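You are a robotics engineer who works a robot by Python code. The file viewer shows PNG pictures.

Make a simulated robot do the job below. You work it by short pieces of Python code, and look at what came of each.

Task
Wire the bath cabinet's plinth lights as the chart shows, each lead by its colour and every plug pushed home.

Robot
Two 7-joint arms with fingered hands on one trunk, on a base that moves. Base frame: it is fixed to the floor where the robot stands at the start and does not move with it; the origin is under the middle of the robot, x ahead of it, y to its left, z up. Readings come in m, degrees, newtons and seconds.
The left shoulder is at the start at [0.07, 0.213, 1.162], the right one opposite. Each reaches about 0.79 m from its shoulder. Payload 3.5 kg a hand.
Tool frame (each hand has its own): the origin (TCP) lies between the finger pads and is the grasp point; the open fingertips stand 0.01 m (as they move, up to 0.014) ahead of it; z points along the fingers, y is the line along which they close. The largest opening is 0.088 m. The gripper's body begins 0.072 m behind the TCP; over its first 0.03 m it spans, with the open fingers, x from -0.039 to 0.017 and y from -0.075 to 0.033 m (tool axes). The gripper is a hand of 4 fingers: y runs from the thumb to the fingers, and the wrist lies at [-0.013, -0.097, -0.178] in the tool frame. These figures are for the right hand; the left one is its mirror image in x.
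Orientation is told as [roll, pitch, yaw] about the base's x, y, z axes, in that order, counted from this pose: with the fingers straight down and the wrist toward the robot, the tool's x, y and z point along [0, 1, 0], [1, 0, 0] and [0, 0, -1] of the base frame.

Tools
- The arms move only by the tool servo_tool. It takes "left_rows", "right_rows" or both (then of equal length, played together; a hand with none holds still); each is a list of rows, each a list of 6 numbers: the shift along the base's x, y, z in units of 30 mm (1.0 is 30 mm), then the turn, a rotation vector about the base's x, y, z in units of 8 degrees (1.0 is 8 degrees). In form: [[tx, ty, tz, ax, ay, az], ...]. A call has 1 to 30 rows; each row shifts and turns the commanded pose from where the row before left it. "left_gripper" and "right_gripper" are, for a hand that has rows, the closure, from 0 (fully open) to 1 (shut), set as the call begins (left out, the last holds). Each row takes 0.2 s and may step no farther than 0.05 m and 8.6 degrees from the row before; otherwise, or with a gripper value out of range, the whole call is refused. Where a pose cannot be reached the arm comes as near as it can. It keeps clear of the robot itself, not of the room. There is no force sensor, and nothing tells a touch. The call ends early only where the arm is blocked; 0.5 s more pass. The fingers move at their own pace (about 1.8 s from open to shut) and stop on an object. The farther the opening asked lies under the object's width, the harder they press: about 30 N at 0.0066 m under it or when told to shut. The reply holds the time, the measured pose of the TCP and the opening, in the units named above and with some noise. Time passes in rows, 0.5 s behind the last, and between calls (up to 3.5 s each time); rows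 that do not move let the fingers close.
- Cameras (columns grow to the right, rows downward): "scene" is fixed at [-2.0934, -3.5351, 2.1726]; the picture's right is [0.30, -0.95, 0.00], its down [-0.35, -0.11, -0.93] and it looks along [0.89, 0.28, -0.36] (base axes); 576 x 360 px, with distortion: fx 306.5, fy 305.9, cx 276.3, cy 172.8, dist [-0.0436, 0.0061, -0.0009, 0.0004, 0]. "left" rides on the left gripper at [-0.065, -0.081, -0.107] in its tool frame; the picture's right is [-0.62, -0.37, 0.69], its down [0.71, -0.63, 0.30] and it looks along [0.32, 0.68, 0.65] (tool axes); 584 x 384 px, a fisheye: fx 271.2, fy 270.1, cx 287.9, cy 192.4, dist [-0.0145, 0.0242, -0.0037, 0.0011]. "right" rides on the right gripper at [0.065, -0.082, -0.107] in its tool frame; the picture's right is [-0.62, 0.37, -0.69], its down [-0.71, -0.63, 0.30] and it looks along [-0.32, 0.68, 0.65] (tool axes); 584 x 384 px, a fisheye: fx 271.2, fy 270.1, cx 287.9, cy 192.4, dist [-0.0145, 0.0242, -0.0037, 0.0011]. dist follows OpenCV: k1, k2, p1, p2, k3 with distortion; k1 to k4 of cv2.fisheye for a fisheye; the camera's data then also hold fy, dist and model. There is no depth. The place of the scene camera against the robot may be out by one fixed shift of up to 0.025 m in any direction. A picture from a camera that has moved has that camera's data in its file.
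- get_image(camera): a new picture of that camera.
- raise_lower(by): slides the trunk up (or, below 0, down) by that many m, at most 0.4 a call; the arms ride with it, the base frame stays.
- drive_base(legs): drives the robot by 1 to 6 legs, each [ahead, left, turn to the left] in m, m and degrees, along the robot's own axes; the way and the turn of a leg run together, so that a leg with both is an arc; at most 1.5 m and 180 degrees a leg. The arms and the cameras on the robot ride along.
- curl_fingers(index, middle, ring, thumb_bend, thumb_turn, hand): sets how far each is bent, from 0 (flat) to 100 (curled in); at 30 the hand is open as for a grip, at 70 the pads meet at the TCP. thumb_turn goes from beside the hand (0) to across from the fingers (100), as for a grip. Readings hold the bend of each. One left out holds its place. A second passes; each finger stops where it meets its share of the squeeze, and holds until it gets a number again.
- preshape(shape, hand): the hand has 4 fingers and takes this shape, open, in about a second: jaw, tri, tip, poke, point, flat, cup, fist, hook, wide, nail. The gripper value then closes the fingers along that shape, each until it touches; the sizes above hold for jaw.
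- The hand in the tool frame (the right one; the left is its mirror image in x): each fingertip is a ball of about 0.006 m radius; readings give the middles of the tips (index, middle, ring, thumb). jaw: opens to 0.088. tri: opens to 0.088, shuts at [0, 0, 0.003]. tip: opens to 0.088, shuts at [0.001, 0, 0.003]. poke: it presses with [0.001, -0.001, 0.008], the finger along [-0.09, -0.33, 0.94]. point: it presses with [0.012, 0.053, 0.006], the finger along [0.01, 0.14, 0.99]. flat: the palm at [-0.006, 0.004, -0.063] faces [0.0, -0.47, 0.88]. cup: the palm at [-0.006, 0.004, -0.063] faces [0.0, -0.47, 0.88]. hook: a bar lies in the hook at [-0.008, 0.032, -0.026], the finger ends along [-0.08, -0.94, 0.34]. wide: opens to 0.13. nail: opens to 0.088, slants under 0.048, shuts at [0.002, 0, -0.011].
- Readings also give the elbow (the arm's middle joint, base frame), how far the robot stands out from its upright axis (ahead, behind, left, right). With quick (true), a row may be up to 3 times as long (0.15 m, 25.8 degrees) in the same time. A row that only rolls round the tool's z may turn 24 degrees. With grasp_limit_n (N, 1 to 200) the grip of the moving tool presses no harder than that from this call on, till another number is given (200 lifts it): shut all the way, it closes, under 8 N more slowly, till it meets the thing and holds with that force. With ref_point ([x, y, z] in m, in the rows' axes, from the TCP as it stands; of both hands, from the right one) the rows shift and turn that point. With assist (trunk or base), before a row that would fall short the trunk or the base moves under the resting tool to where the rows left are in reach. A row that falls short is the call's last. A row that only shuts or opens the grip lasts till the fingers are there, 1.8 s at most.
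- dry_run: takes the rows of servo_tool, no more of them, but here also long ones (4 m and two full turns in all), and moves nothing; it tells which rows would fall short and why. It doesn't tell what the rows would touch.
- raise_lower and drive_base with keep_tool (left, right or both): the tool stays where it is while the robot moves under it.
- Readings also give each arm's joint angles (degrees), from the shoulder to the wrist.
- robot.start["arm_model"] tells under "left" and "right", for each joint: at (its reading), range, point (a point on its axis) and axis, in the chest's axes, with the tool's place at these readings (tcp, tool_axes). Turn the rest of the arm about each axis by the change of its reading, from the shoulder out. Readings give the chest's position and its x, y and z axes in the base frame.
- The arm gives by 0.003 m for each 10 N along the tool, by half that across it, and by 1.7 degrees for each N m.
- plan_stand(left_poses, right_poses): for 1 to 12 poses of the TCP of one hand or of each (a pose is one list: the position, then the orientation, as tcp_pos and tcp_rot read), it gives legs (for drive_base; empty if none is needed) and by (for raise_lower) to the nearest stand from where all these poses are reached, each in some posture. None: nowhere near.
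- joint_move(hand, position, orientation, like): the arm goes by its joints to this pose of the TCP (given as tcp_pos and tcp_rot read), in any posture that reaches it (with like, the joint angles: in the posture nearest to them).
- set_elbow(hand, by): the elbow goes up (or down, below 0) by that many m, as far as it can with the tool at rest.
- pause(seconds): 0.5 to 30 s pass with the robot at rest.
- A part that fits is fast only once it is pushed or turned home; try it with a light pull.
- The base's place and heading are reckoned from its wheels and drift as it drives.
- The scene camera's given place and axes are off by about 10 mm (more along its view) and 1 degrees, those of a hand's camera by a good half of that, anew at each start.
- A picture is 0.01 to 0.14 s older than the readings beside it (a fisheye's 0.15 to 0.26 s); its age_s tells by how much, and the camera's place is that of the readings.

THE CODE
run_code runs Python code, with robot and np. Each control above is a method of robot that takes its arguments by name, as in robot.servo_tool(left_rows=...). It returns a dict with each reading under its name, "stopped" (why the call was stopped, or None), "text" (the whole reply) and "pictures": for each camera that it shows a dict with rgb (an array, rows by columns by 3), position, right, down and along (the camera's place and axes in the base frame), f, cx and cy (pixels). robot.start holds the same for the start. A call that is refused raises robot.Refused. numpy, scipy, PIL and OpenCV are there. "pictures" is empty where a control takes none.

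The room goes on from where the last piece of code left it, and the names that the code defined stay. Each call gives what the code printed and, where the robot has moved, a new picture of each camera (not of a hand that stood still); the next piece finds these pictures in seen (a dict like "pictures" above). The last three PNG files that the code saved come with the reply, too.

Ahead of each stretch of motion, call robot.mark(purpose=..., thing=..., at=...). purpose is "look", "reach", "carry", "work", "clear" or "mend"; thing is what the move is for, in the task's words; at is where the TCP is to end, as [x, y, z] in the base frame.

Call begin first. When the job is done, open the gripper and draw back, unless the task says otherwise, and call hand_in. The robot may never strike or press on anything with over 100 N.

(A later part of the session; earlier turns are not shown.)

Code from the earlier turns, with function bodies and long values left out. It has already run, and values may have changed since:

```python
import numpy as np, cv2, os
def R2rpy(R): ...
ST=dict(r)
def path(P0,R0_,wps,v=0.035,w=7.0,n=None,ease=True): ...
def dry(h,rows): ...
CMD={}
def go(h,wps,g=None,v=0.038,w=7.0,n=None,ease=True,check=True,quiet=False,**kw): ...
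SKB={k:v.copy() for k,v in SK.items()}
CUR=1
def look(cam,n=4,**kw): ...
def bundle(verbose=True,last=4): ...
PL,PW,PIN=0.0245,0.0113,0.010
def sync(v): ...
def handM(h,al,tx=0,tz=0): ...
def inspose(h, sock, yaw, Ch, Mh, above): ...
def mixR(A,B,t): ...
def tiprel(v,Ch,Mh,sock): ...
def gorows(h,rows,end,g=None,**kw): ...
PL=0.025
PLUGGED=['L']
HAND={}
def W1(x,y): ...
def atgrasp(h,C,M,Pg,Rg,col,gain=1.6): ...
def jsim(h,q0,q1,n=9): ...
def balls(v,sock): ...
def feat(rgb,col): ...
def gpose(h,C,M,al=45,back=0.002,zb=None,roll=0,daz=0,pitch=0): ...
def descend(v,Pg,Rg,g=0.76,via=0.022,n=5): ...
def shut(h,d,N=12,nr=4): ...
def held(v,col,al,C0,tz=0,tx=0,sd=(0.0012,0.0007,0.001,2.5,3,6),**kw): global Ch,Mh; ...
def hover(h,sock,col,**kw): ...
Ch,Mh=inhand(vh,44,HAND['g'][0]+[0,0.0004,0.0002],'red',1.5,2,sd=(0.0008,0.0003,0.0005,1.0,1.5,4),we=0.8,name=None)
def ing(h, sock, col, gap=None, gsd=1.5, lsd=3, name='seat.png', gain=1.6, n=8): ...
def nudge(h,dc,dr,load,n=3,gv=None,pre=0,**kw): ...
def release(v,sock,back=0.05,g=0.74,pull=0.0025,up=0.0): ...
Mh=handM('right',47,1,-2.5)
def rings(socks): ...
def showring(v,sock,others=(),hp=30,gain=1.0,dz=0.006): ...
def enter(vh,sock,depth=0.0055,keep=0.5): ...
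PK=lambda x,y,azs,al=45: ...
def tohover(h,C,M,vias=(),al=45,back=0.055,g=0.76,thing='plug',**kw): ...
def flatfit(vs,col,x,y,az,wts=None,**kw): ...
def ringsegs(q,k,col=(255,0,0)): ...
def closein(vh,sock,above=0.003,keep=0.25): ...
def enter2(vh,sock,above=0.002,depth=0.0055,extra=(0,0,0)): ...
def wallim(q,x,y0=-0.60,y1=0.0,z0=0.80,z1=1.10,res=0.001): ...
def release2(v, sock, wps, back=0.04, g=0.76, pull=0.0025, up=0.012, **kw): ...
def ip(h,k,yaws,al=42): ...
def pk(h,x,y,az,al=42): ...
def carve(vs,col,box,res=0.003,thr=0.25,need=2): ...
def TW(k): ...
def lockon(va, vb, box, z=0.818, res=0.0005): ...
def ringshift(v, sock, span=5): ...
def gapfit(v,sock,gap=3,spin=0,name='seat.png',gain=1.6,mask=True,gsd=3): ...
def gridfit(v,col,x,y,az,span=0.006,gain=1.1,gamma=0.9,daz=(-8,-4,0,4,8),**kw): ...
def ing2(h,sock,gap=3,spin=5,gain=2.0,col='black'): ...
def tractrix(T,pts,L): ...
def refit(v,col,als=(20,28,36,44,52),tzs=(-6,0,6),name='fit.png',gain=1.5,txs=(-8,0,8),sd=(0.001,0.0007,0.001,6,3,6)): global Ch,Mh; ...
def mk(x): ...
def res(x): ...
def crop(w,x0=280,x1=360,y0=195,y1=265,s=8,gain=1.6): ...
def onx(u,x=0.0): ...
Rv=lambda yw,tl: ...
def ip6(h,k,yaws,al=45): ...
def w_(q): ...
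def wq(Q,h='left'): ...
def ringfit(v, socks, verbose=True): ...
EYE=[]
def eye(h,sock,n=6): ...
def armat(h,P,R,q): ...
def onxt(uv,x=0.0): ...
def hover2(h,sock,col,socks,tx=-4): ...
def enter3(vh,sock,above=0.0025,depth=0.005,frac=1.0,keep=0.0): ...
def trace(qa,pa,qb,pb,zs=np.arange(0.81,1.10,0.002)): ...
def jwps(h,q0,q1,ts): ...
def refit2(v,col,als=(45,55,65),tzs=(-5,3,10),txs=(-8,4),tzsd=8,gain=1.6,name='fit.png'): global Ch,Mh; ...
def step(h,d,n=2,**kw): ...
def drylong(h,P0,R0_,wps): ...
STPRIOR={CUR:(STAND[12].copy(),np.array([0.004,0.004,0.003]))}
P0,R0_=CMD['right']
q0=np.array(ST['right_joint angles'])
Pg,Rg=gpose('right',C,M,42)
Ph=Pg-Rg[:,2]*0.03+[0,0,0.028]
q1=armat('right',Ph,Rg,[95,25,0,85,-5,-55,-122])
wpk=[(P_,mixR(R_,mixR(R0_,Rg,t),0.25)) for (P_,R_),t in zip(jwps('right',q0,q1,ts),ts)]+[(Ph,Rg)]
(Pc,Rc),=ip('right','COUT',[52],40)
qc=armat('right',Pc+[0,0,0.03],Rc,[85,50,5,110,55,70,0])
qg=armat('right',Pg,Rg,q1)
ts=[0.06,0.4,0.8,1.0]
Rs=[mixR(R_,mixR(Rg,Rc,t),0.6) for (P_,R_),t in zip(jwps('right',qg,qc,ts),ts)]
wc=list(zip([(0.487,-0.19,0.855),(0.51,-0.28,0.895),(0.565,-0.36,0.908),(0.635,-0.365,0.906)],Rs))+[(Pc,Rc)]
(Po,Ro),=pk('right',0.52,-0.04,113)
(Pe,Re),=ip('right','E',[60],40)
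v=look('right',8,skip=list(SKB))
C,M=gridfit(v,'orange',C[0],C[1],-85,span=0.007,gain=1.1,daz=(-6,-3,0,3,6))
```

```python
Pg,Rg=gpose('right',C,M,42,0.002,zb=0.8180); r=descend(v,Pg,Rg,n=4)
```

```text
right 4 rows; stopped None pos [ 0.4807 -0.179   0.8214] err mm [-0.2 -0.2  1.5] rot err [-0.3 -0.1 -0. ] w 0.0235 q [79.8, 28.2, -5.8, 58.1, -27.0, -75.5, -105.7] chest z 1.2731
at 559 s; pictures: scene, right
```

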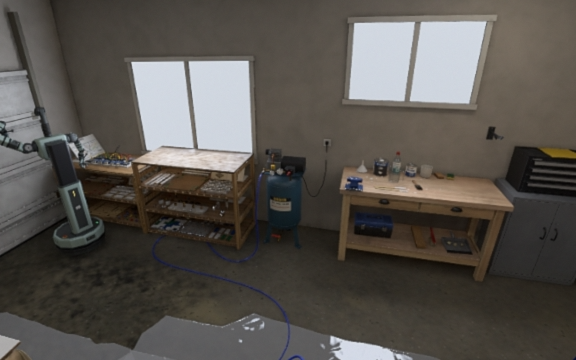

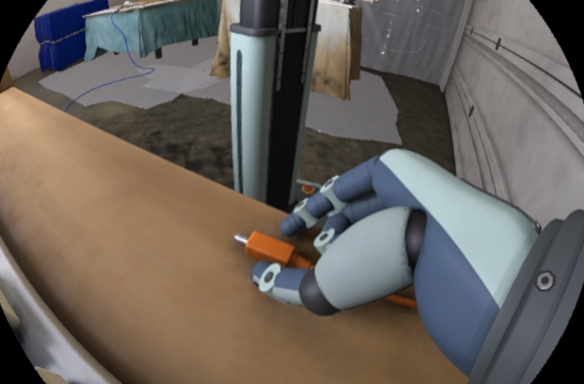

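```python
dfix=atgrasp('right',C,M,Pg,Rg,'orange',gain=1.1)
```

```text
right 0 []
hand is off by (readings) mm [-0.8 -0.1  1.8] | plug seen along/across/az [1.4 2.8 0.1] -> fix [ 2.9 -1.2 -1.8]
at 559 s; pictures: t.png
```

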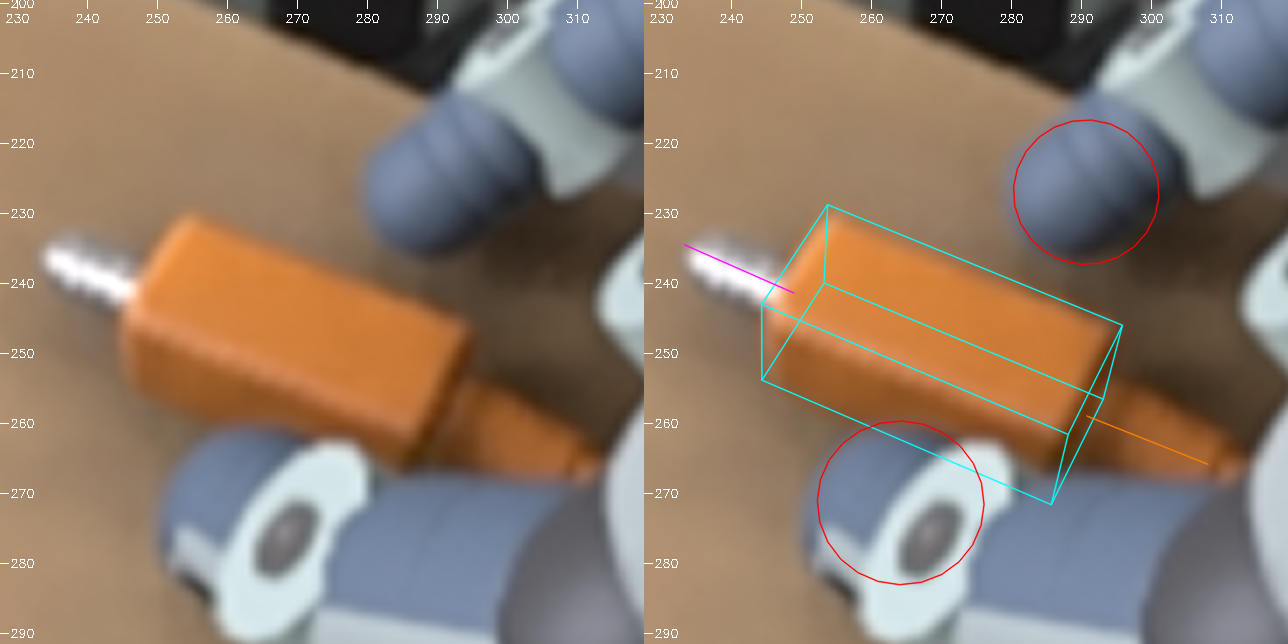

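```python
r=shut('right',dfix*[0.9,1,0.6],N=15)
```

```text
right 4 rows; stopped None pos [ 0.4823 -0.1823  0.8196] err [-1.2 -2.3  0.8] w 0.0139 q [79.4, 28.5, -5.6, 57.4, -26.9, -76.0, -105.8] chest z 1.272
at 560 s; pictures: scene, right
```

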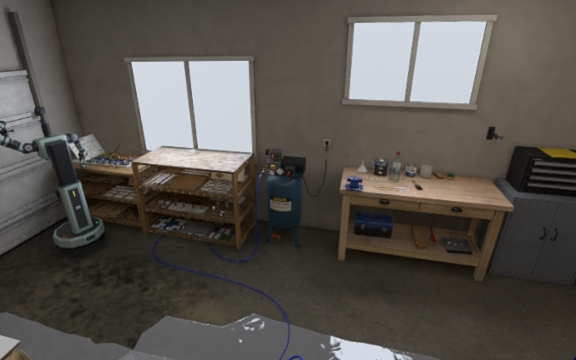

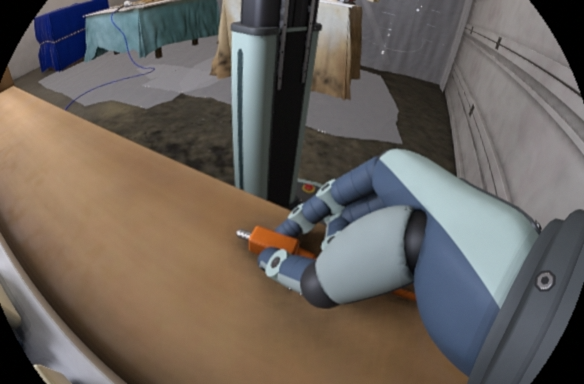

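```python
v=look('right',6,skip=list(SKB)); held(v,'orange',42,Rg.T@(C-Pg),0,0,gain=1.1,sd=(0.0012,0.0007,0.001,2.5,3,3)); print(ST['right_fingertips'])
sync(v); P0,R0_=CMD['right']; q0=np.array(ST['right_joint angles']); Ph,Rh=inspose('right','COUT',52,Ch,Mh,0.008)
qc=armat('right',Ph,Rh,[85,45,-10,112,45,72,10]); ts=[0.05,0.4,0.85,1.0]
Rs=[mixR(R_,mixR(R0_,Rh,t),0.7) for (P_,R_),t in zip(jwps('right',q0,qc,ts),ts)]; Rs[-1]=Rh
wps=list(zip([(0.486,-0.19,0.855),(0.505,-0.28,0.895),(0.565,-0.365,0.912),(0.64,-0.366,0.912)],Rs))+[(Ph+[0,0,0.009],Rh),(Ph,Rh)]
rows=path(P0,R0_,wps,v=0.028,w=7.4); print(len(rows),dry('right',rows))
for P_,R_ in wps: print(np.round(P_,3),np.round(R2rpy(R_)),'cam',np.round(P_+R_@[0.065,-0.082,-0.107],3),'pin',np.round(R_@Mh[:,0],2))
print(tractrix((0.46,0.255),[p_[:2] for p_,_ in [(P0,0)]+wps],0.36))
```

```text
right 0 []
in hand: d(mm) [1.2 0.8 0.5] alpha,tz,tx [42.8 -1.6  0.1] tip [ 0.0191 -0.0004  0.0208]
pinch on the plug: along -3.2, side -0.3, up 0.4 mm
[[0.0011, 0.0095, 0.002], [-0.0075, -0.0025, -0.0498], [-0.0208, -0.0055, -0.0534], [0.001, -0.0089, 0.0004]]
q [ 85.  34. -25. 117.  36.  76.  17.] e 0.0000 elbow [ 0.49 -0.16  1.23] j5 [ 0.49 -0.3   1.05] wrist [ 0.5  -0.36  1.02] j7 [ 0.55 -0.36  0.99]
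24 every row is in reach
[ 0.486 -0.19   0.855] [ 41.   6. 178.] cam [ 0.556 -0.171  0.986] pin [-0.01 -1.   -0.03]
[ 0.505 -0.28   0.895] [ 10.  37. 126.] cam [ 0.466 -0.302  1.038] pin [-0.48 -0.77 -0.41]
[ 0.565 -0.365  0.912] [-43.  13.  61.] cam [ 0.425 -0.37   0.964] pin [-0.19 -0.18 -0.97]
[ 0.64  -0.366  0.912] [-47.  -2.  52.] cam [ 0.492 -0.356  0.935] pin [ 0.  0. -1.]
[ 0.66  -0.359  0.903] [-47.  -2.  52.] cam [ 0.513 -0.349  0.926] pin [ 0.  0. -1.]
[ 0.66  -0.359  0.894] [-47.  -2.  52.] cam [ 0.513 -0.349  0.917] pin [ 0.  0. -1.]
(array([ 0.495, -0.039]), 117)
at 560 s; pictures: scene, fit.png
```

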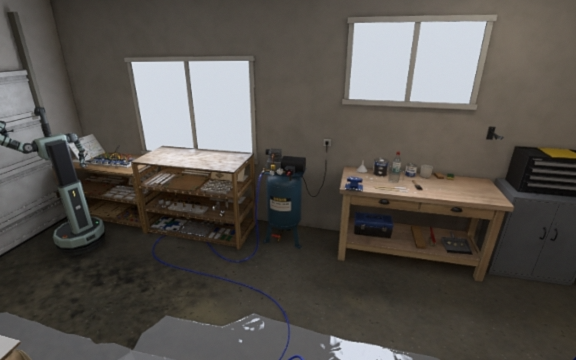

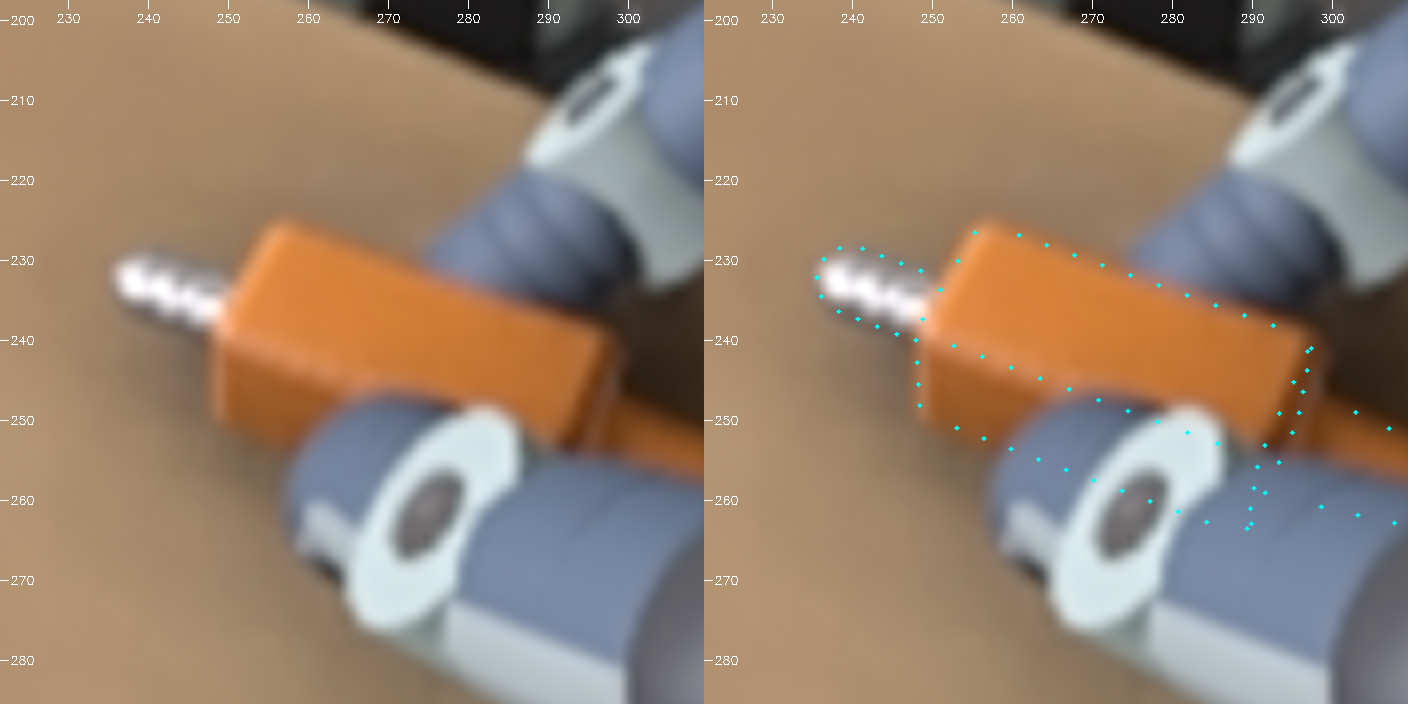

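```python
print(ST['right_bend'])
robot.mark(purpose='carry',thing='orange plug to LAMP C OUT',at=list(map(float,Ph)))
r=go('right',wps,v=0.028,w=7.4); print(ST['right_elbow'],ST['right_bend'],ST['right_fingertips'])
```

```text
[68.0, 100.0, 100.0, 64.0, 100.0]
right 24 rows; stopped None pos [ 0.663  -0.3602  0.8926] err mm [ 2.8 -1.3 -1.7] rot err [-0.2 -0.2 -0.1] w 0.0105 q [139.4, 80.5, -58.4, 113.5, -59.4, 63.8, -119.1] chest z 1.274
[0.5424, -0.3941, 1.2826] [67.0, 100.0, 100.0, 66.0, 100.0] [[0.0012, 0.0098, 0.0034], [-0.0066, -0.0022, -0.0494], [-0.0201, -0.0043, -0.0548], [-0.0002, -0.0098, 0.0017]]
at 566 s; pictures: scene, right
```

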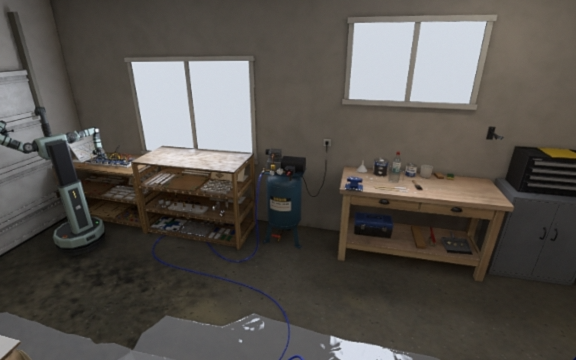

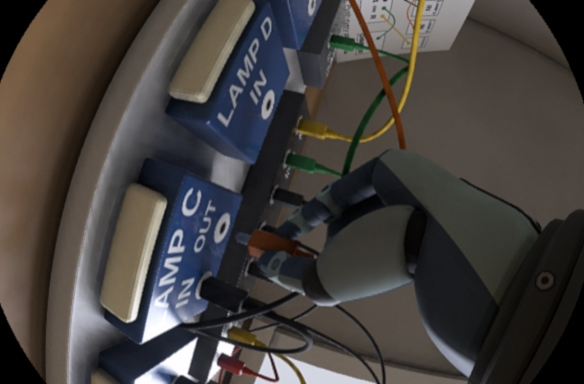

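```python
vh=look('right',8,skip=PLUGGED); bundle(last=1); ringfit(vh,['COUT','D','E']); refit2(vh,'orange',als=(30,42),tzs=(-5,3),txs=(-6,3),gain=1.8); tiprel(vh,Ch,Mh,'COUT'); balls(vh,'COUT'); showring(vh,'COUT',hp=40,dz=0.004,gain=1.6)
```

```text
right 2 ['D', 'COUT']
('left', [-4.1, 3.7, 0.7], [-0.21, -0.25, 0.22]) ('right', [1.1, -0.2, 3.5], [0.63, -0.57, -0.21]) sd [[0.2, 0.2, 0.3], [0.2, 0.2, 0.2]]
stand 13 [ -3.44 -23.61  -3.1 ] z 0.8581
  right 13 2 rms 0.01 max 0.02 [0.3 0.6 0.9] [ 0.02 -0.03  0.01]
ringfit [0.6 0.7 1. ] [ 0.03 -0.   -0.01] camera at [ 0.5198 -0.3481  0.9152]
cost -191.7 alpha 38.9 tz -6.9 tx -9.4 [0.1 0.1 4.6]
cost -191.5 alpha 38.8 tz -6.8 tx -9.9 [0.1 0.  4.6]
cost -190.9 alpha 38.9 tz -6.8 tx -11.5 [-0.  -0.4  3.7]
cost -188.4 alpha 39.1 tz -6.9 tx -12.7 [-0.3 -0.9  2.4]
tip - socket (mm) [ 4.6 -2.   6.9] axis [-0.104 -0.036 -0.994]
uhz: index [12.6 -2.1 31.9] thumb [-7.  -1.8 33.5] mid [ 2.8 -1.9 32.7] | tool [1.2 9.8 3.4] [-0.2 -9.8  1.7] | hand-cmd xyz [ 3.8 -0.7 -1.3]
at 566 s; pictures: fit.png, t.png
```

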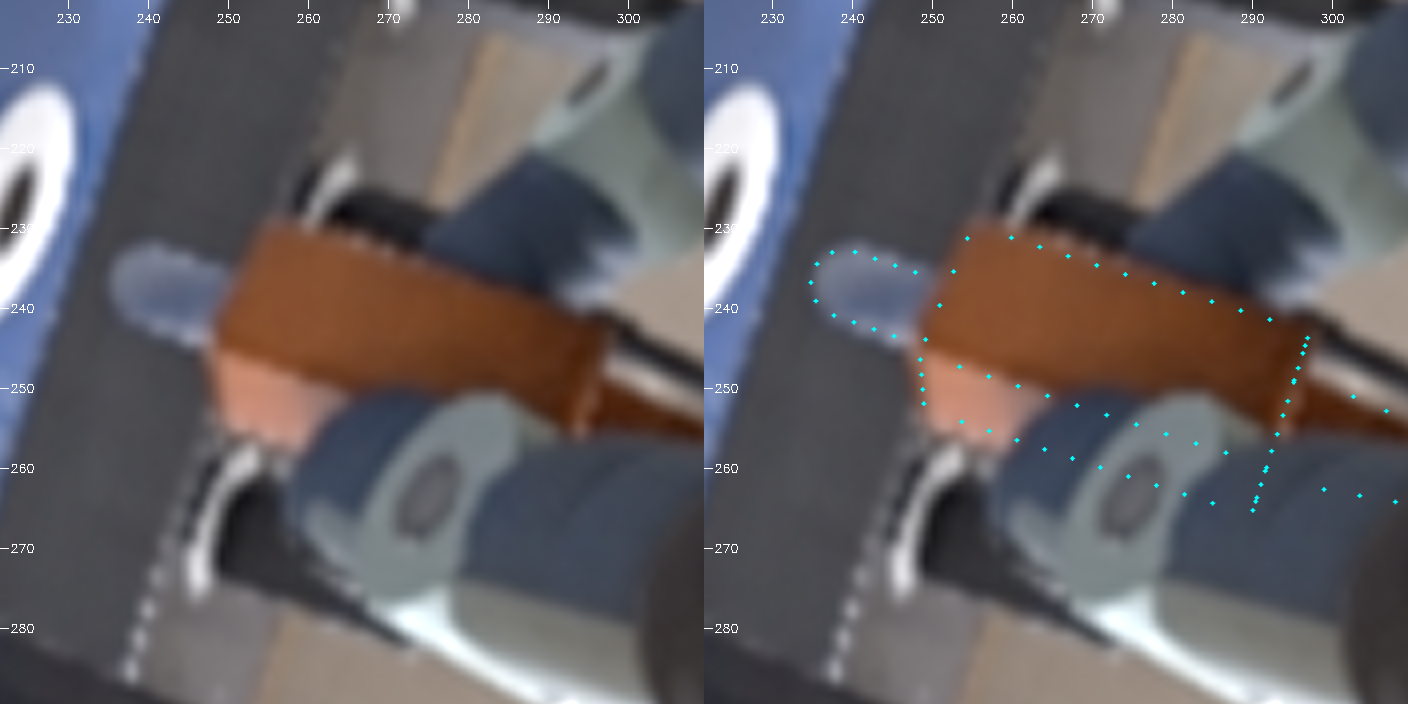

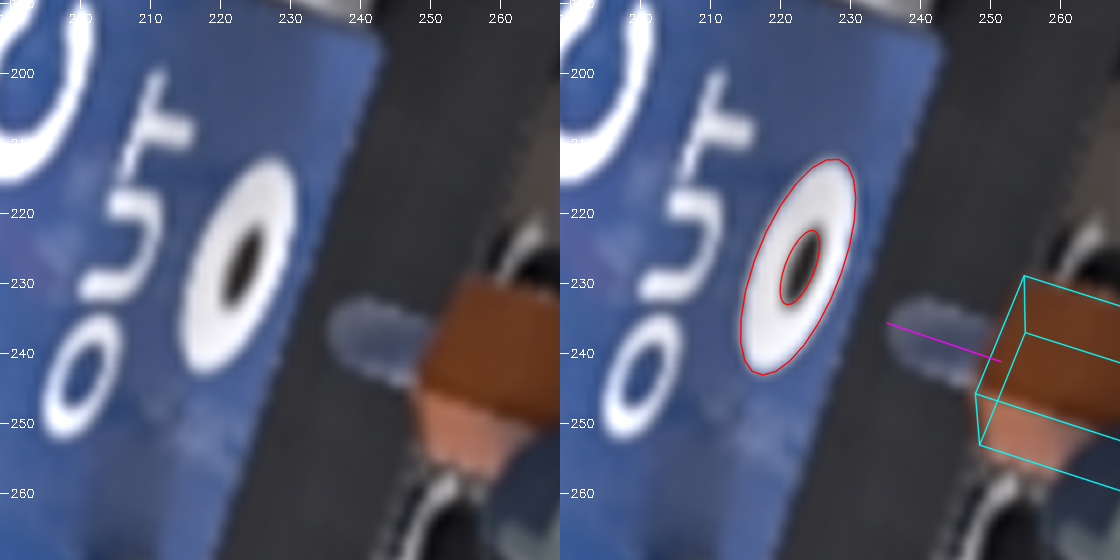

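```python
tip0=np.array([0.0191,-0.0004,0.0208]); M0=handM('right',42.8,0.1,-1.6); C0=tip0-M0[:,0]*(PL/2+PIN)
ft=np.array(ST['right_fingertips']); sh=(ft[0]+ft[3])/2-np.array([0.00105,0.0003,0.0012]); print(PL,PIN,C0,sh)
for tx in (0,6):
    held(vh,'orange',41,C0+sh,-5,tx,sd=(0.0008,0.0005,0.0006,2.5,3,2),we=0.8,gain=1.8); tiprel(vh,Ch,Mh,'COUT')
```

```text
0.025 0.01 [0.0026 0.0002 0.0055] [-0.0006 -0.0003  0.0013]
in hand: d(mm) [-1.1 -0.4  1. ] alpha,tz,tx [41.4 -5.  -3.1] tip [ 0.0174 -0.0024  0.0217]
pinch on the plug: along -2.6, side 0.4, up 2.9 mm
tip - socket (mm) [ 4.4 -2.1  7.3] axis [-0.05  -0.035 -0.998]
in hand: d(mm) [-1.1 -0.4  1.1] alpha,tz,tx [41.  -4.8  4.6] tip [ 0.0174 -0.0024  0.0218]
pinch on the plug: along -2.7, side 0.1, up 3.1 mm
tip - socket (mm) [ 4.4 -2.   7.2] axis [-0.054 -0.029 -0.998]
at 566 s; pictures: fit.png
```

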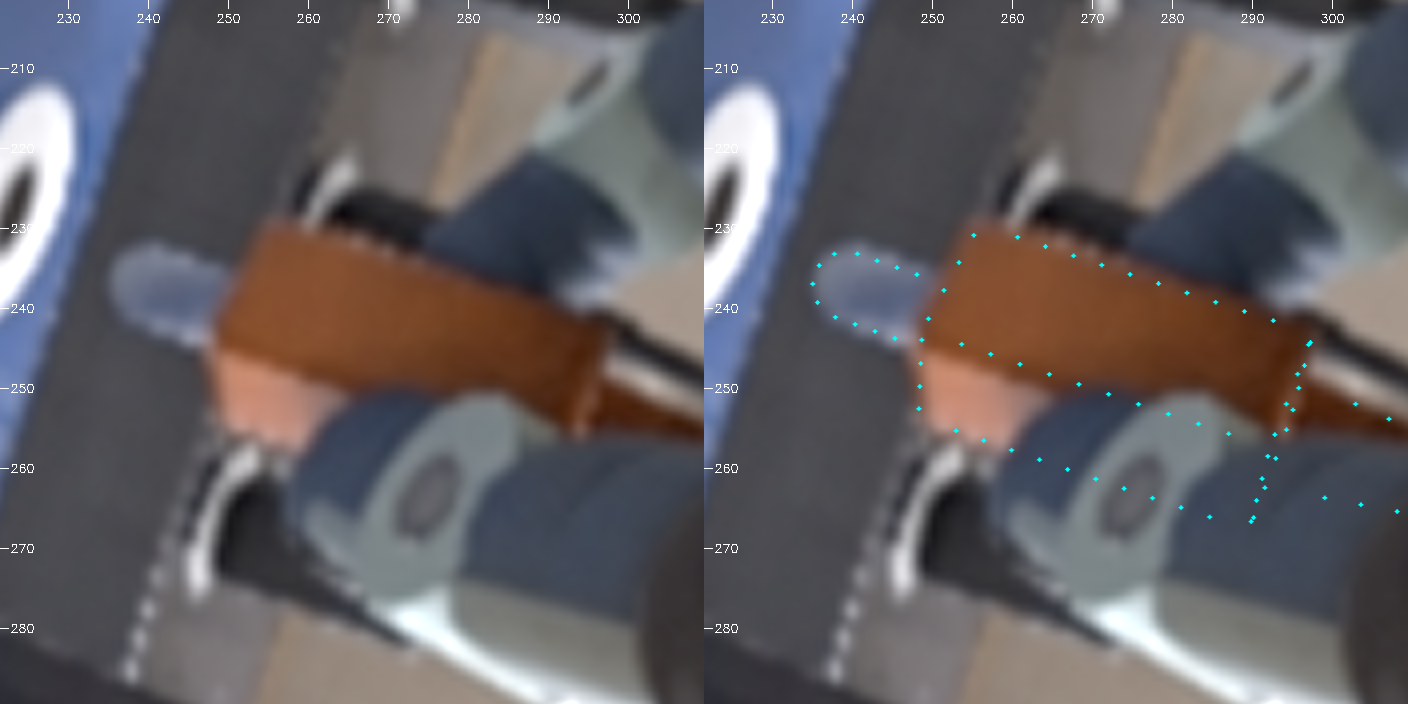

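```python
r=closein(vh,'COUT',above=0.0038,keep=0.4)
```

```text
right 3 rows; stopped None pos [ 0.6541 -0.357   0.8882] err mm [-2.5  1.1 -1.3] rot err [-0.1  0.2 -0. ] w 0.0105 q [138.5, 89.8, -55.6, 111.5, -76.7, 62.9, -139.9] chest z 1.274
at 567 s; pictures: scene, right
```

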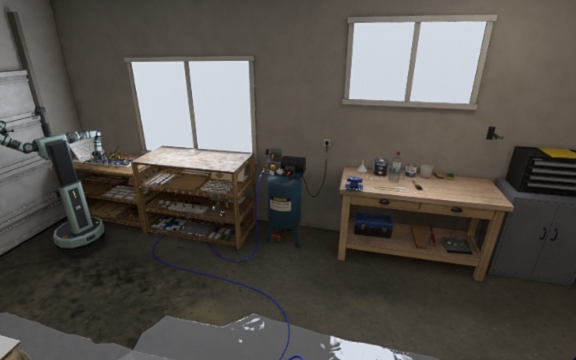

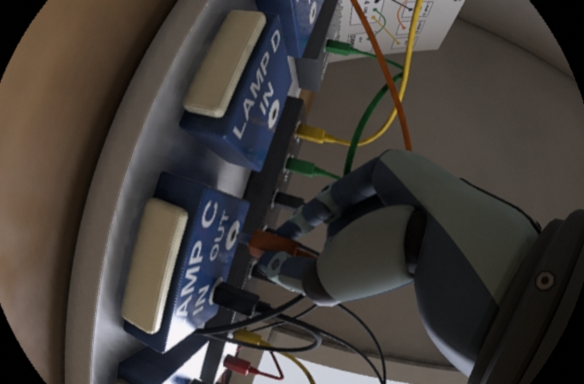

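```python
vh=hover2('right','COUT','orange',['COUT','D','E'],tx=2)
```

```text
right 2 ['D', 'COUT']
('left', [-4.1, 3.7, 0.6], [-0.22, -0.25, 0.22]) ('right', [1.1, -0.2, 3.4], [0.64, -0.57, -0.21]) sd [[0.2, 0.2, 0.3], [0.2, 0.2, 0.2]]
stand 13 [ -3.67 -22.    -3.13] z 0.8581
  right 13 2 rms 0.03 max 0.05 [ 0.  -0.1 -0.6] [-0.06  0.02  0.01]
ringfit [ 0.4 -0.  -0.5] [-0.1   0.07  0.01] camera at [ 0.5105 -0.3453  0.9034]
in hand: d(mm) [-0.1  0.2  0.2] alpha,tz,tx [42.1 -4.7  0.3] tip [ 0.017  -0.0021  0.0222]
pinch on the plug: along -2.7, side 0.0, up 3.2 mm
tip - socket (mm) [-1.6  0.1  2.7] axis [ 0.013 -0.011 -1.   ]
uhz: index [ 9.   5.2 27.8] thumb [-10.7   5.5  28.4] mid [-0.8  5.4 28.1] | tool [1.2 9.8 3.4] [-0.2 -9.8  1.7] | hand-cmd xyz [-1.   1.8 -1.2]
at 567 s; pictures: fit.png, t.png
```

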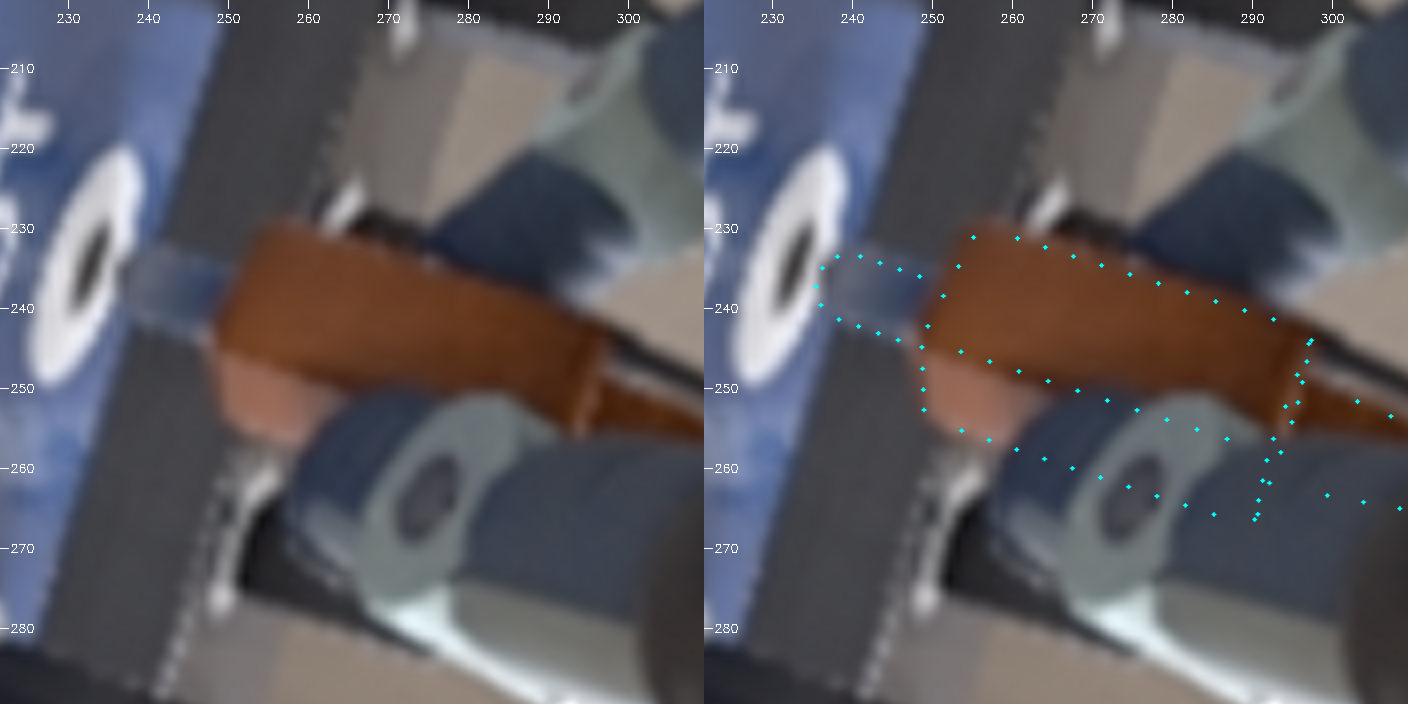

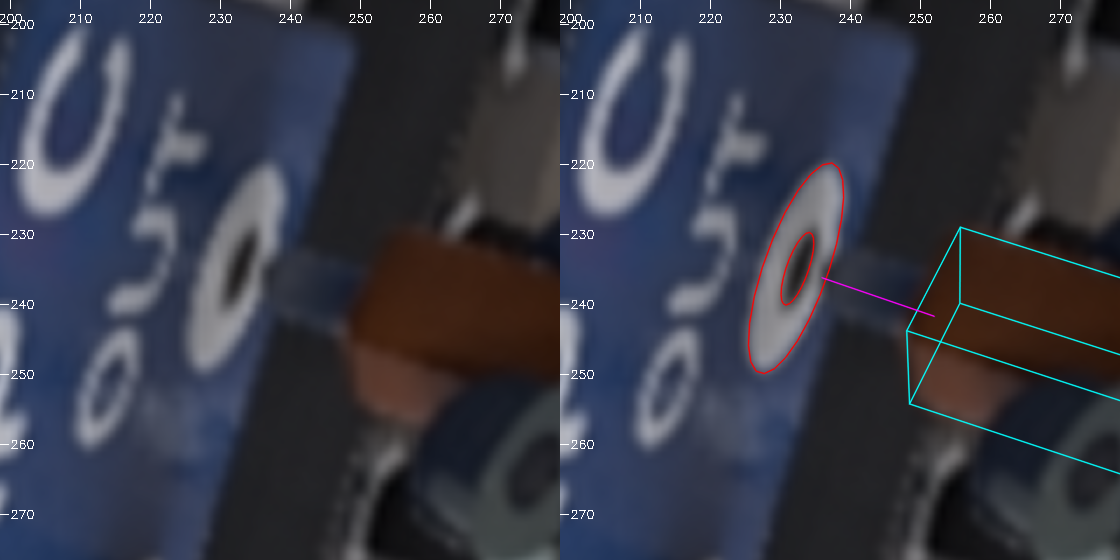

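```python
robot.mark(purpose='work',thing='push plug home in socket LAMP C OUT',at=list(map(float,CMD['right'][0]-[0,0,0.013])))
r=step('right',(2.4,-0.2,-1.2),1)
```

```text
right 1 rows; stopped None pos [ 0.6577 -0.3588  0.8865] err [-1.3 -0.5 -1.8] w 0.0105 q [138.6, 89.8, -55.5, 110.7, -75.3, 62.7, -138.2] chest z 1.274
at 567 s; pictures: scene
```

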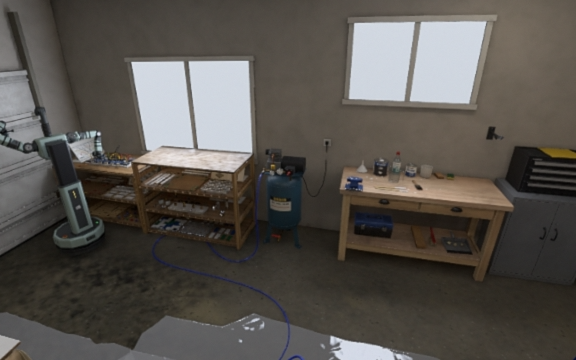

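```python
HAND['g']=(C0+sh+[-0.0008,-0.0003,0.0005],np.array([41.5,-4.8,2])); vh=hover2('right','COUT','orange',['COUT','D','E'],tx=2)
```

```text
right 2 ['D', 'COUT']
('left', [-4.1, 3.7, 0.6], [-0.22, -0.25, 0.22]) ('right', [1.1, -0.2, 3.5], [0.64, -0.56, -0.21]) sd [[0.2, 0.2, 0.3], [0.2, 0.2, 0.2]]
stand 13 [ -2.08 -24.41  -3.13] z 0.8581
  right 13 2 rms 0.02 max 0.03 [0.  0.6 1. ] [-0.02 -0.03  0.03]
ringfit [0.3 0.6 1.1] [-0.05  0.01  0.06] camera at [ 0.5114 -0.3467  0.9027]
in hand: d(mm) [-0.9  0.1  0.4] alpha,tz,tx [43.1 -3.8  0.3] tip [ 0.0167 -0.0018  0.0224]
pinch on the plug: along -2.7, side 0.1, up 3.2 mm
tip - socket (mm) [-1.7  1.3  2.6] axis [ 0.04  -0.008 -0.999]
uhz: index [ 9.4  6.4 27.6] thumb [-10.3   6.7  28.1] mid [-0.4  6.6 27.9] | tool [1.2 9.8 3.4] [-0.2 -9.8  1.7] | hand-cmd xyz [-2.4  0.5 -0.2]
at 567 s; pictures: fit.png, t.png
```

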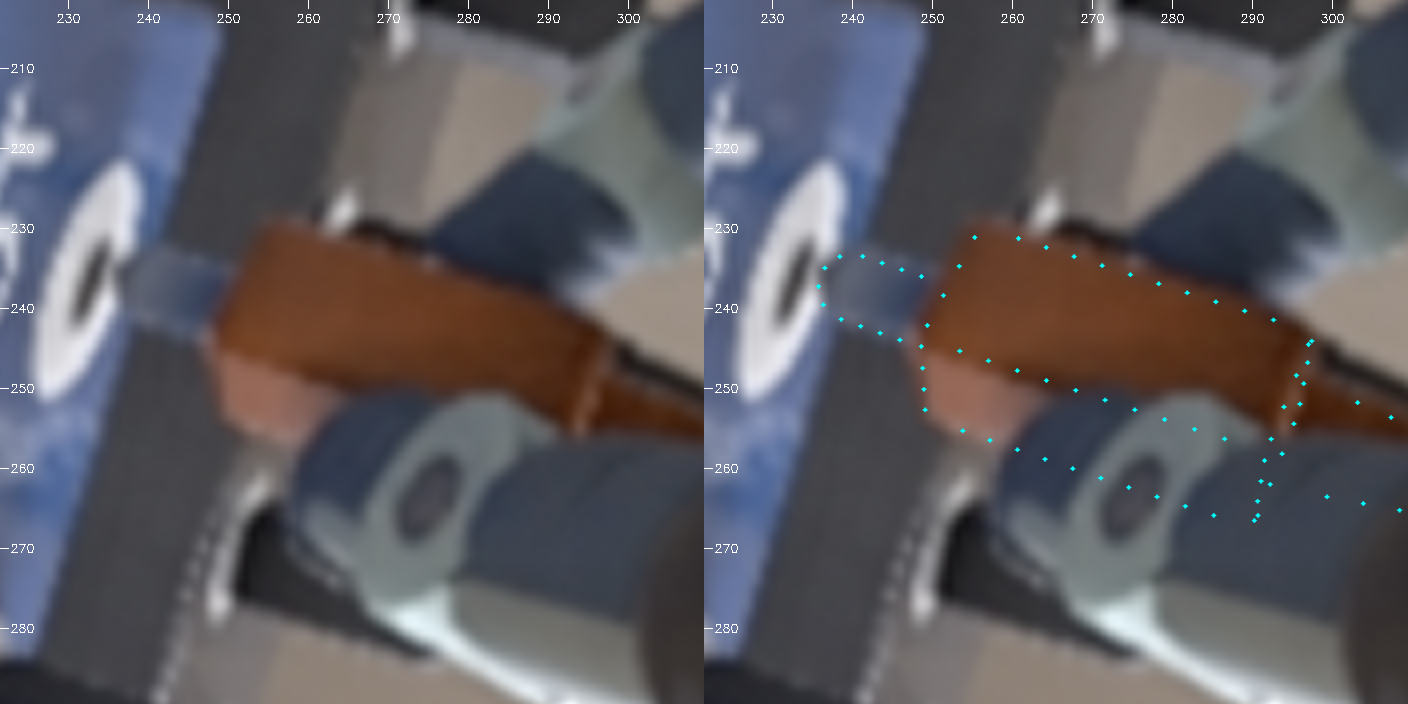

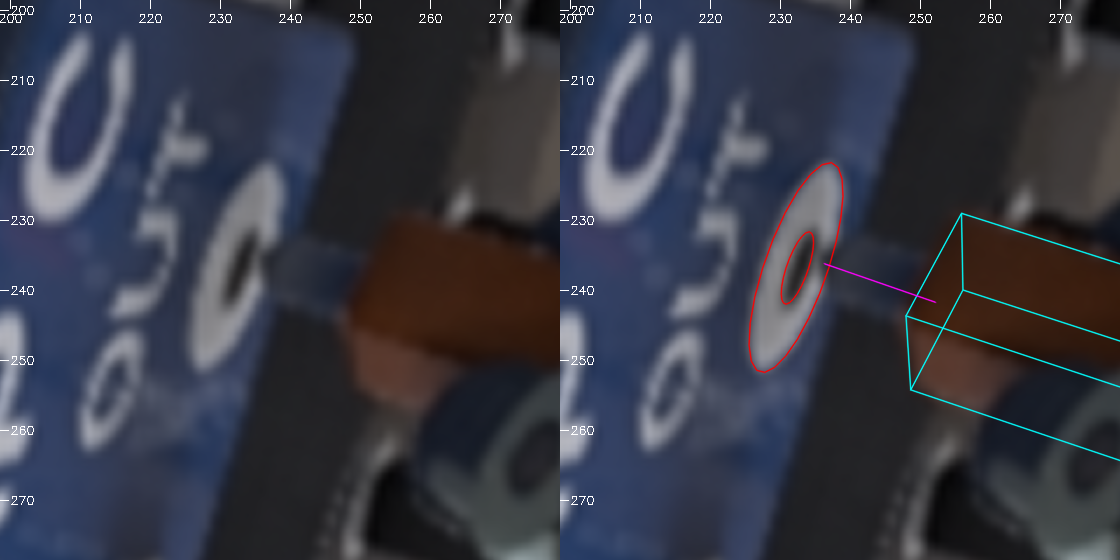

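```python
STPRIOR[CUR]=(np.array([-0.0031,-0.0233,np.radians(-3.12)]),np.array([0.0004,0.0004,0.001]))
r=step('right',(2.4,-1.2,-1.3),1)
```

```text
right 1 rows; stopped None pos [ 0.6601 -0.3585  0.8866] err [-1.3  1.  -0.4] w 0.0105 q [138.5, 89.3, -55.6, 110.3, -73.8, 62.7, -136.3] chest z 1.274
at 568 s; pictures: scene
```

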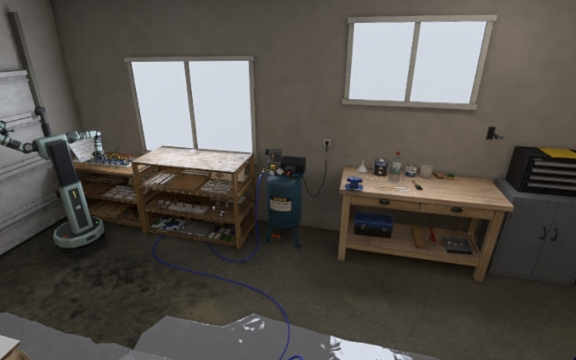

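```python
HAND['g']=(C0+sh+[-0.0008,-0.0003,0.0005],np.array([41.0,-4.8,2])); vh=hover2('right','COUT','orange',['COUT','D','E'],tx=2)
```

```text
right 2 ['D', 'COUT']
('left', [-4.1, 3.7, 0.6], [-0.22, -0.25, 0.22]) ('right', [1.2, -0.2, 3.4], [0.64, -0.56, -0.21]) sd [[0.2, 0.2, 0.3], [0.2, 0.2, 0.2]]
stand 13 [ -2.88 -23.42  -3.13] z 0.8581
  right 13 2 rms 0.01 max 0.03 [-0.7  0.9 -0. ] [0.   0.01 0.04]
ringfit [-0.4  0.9  0.1] [0.01 0.05 0.02] camera at [ 0.5141 -0.3472  0.9008]
in hand: d(mm) [-1.   0.1  0.4] alpha,tz,tx [40.3 -5.2  0.3] tip [ 0.0173 -0.0023  0.0215]
pinch on the plug: along -2.4, side -0.0, up 3.2 mm
tip - socket (mm) [0.1 0.6 0.7] axis [-0.013  0.002 -1.   ]
uhz: index [10.6  3.4 25.7] thumb [-9.2  3.7 26.2] mid [ 0.7  3.5 25.9] | tool [1.2 9.8 3.4] [-0.2 -9.8  1.7] | hand-cmd xyz [-2.1  1.5 -0.8]
at 568 s; pictures: fit.png, t.png
```

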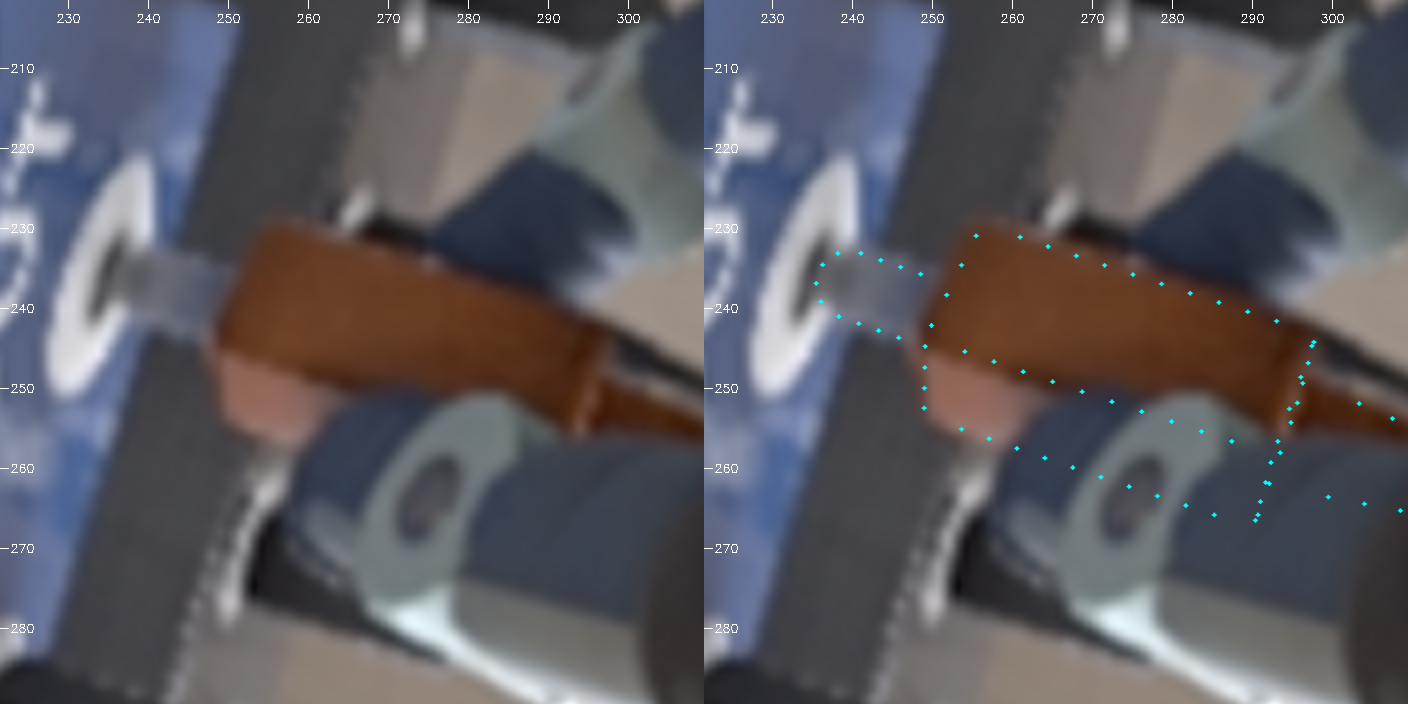

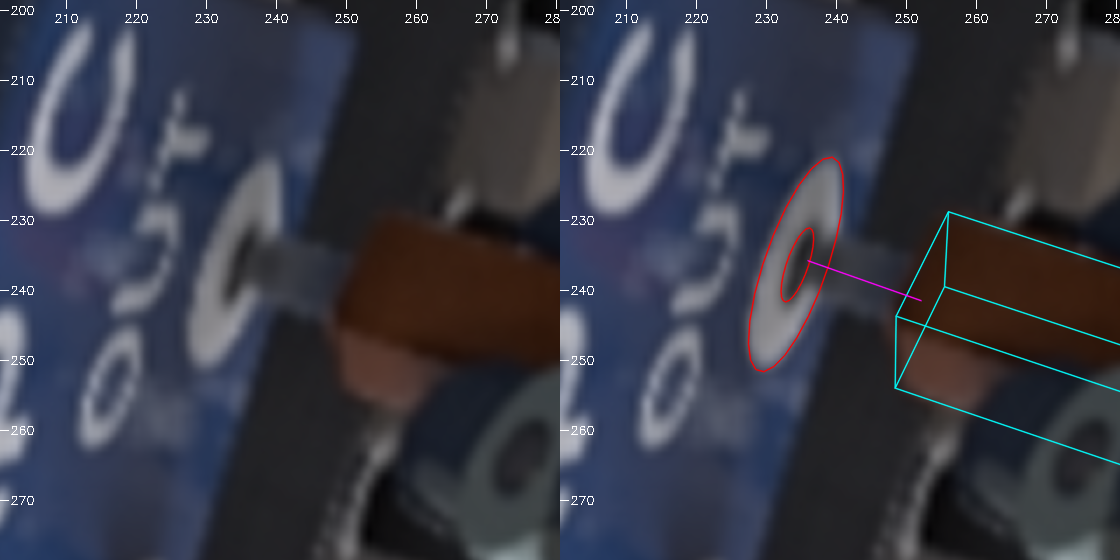

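```python
P0,R0_=CMD['right']; d1=np.array([0.0006,-0.0004,-0.0012]); d2=np.array([0.0002,0,-0.004])
r=gorows('right',[list(map(float,d1/0.03))+[0,0,0],list(map(float,d2/0.06))+[0,0,0],list(map(float,d2/0.06))+[0,0,0]],(P0+d1+d2,R0_))
```

```text
right 3 rows; stopped None pos [ 0.6607 -0.3578  0.8829] err [-1.5  2.1  1.1] w 0.0106 q [138.8, 90.1, -55.1, 109.3, -72.3, 62.5, -135.6] chest z 1.2739
at 569 s; pictures: scene, right
```

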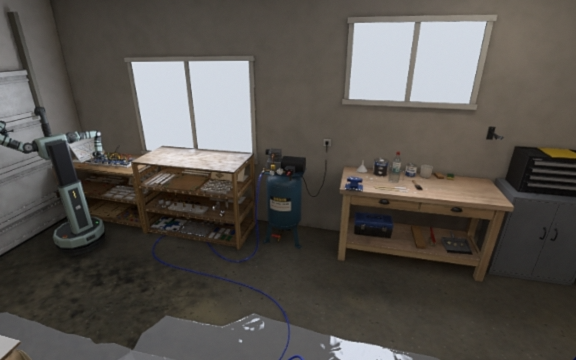

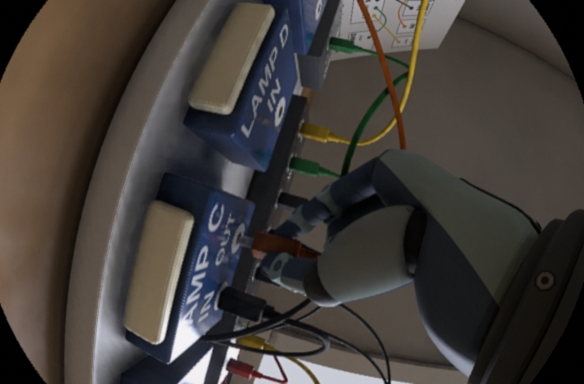

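```python
EYE[:]=['COUT','D','E']; v=ing('right','COUT','orange',gain=2.0); showring(v,'COUT',hp=40,dz=0.004,gain=1.8)
```

```text
right 1 ['D']
ringfit [-0.4  0.2  0.3] [-0.07  0.01  0.08] camera at [ 0.5157 -0.3464  0.8973]
uhz: index [12.1  2.  22.1] thumb [-6.5  0.5 23.9] mid [ 2.8  1.2 23. ] | tool [1.2 9.8 3.4] [-2.3 -8.6  2.3] | hand-cmd xyz [-1.3  2.7  0.8]
tip - socket (mm) [ 2.2  1.  -2.9] axis [-0.014  0.004 -1.   ]
GAP 9.1 lean across (toward index) 3.2 along ray -1.0 spin -14 | hand offset across/along mm 1.2 2.1
at 569 s; pictures: seat.png, t.png
```

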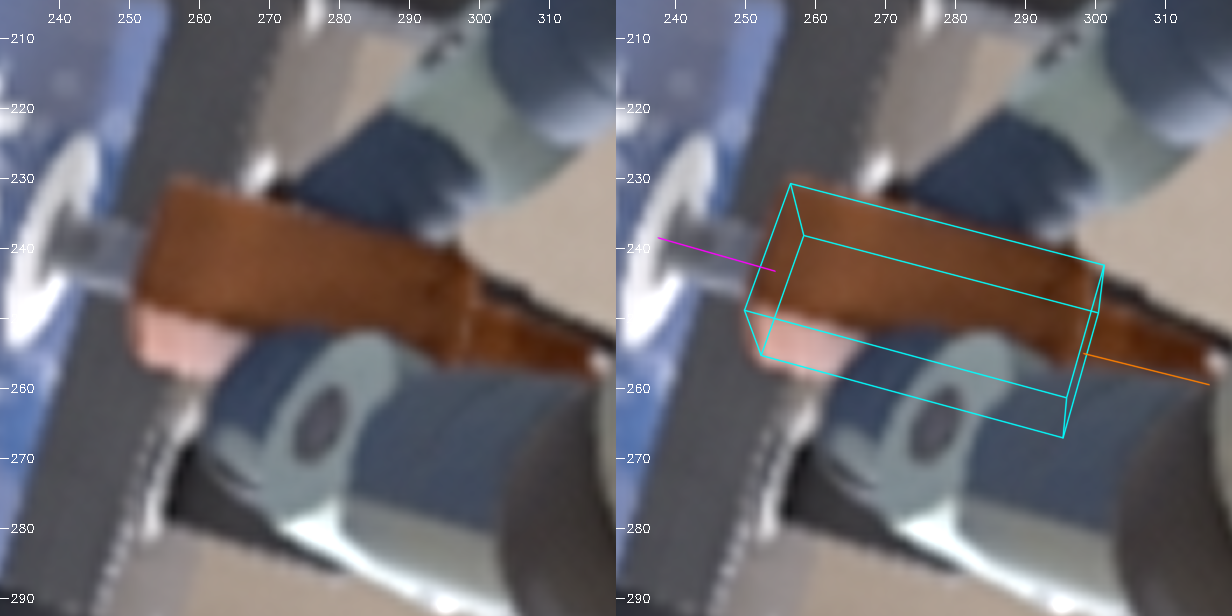

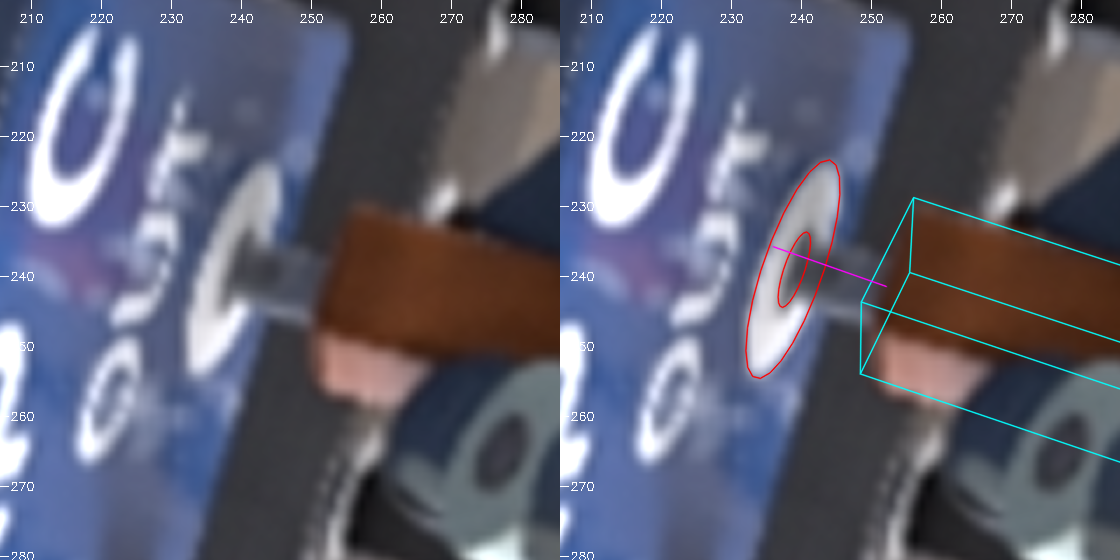

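```python
d=(-1.4*HAND['c']-2.0*HAND['r']); r=step('right',d+[0,0,-0.6],2)
```

```text
right 2 rows; stopped None pos [ 0.6585 -0.3591  0.881 ] err [-1.6  2.  -0.2] w 0.0086 q [138.7, 90.8, -55.1, 109.4, -73.9, 62.2, -137.5] chest z 1.2739
at 570 s; pictures: scene
```

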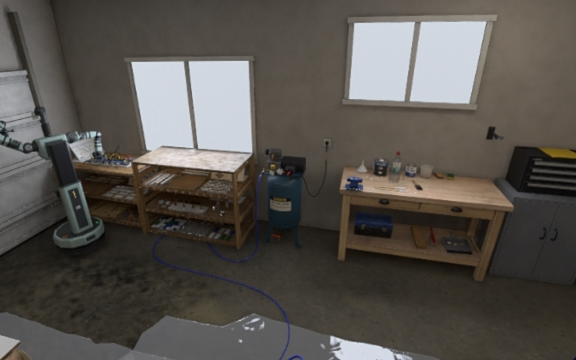

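```python
v=ing('right','COUT','orange',gain=2.0)
```

```text
right 1 ['D']
ringfit [0.9 0.8 0.3] [-0.02  0.02  0.04] camera at [ 0.5147 -0.3473  0.8965]
uhz: index [10.1  2.6 21. ] thumb [-8.5  1.3 22.9] mid [ 0.8  1.9 21.9] | tool [1.9 9.2 3.3] [-1.5 -9.2  2. ] | hand-cmd xyz [-0.2  2.9  0.8]
tip - socket (mm) [ 1.3 -0.1 -3.5] axis [-0.012  0.003 -1.   ]
GAP 7.8 lean across (toward index) 1.6 along ray 2.1 spin -12 | hand offset across/along mm 0.0 1.3
at 570 s; pictures: seat.png
```

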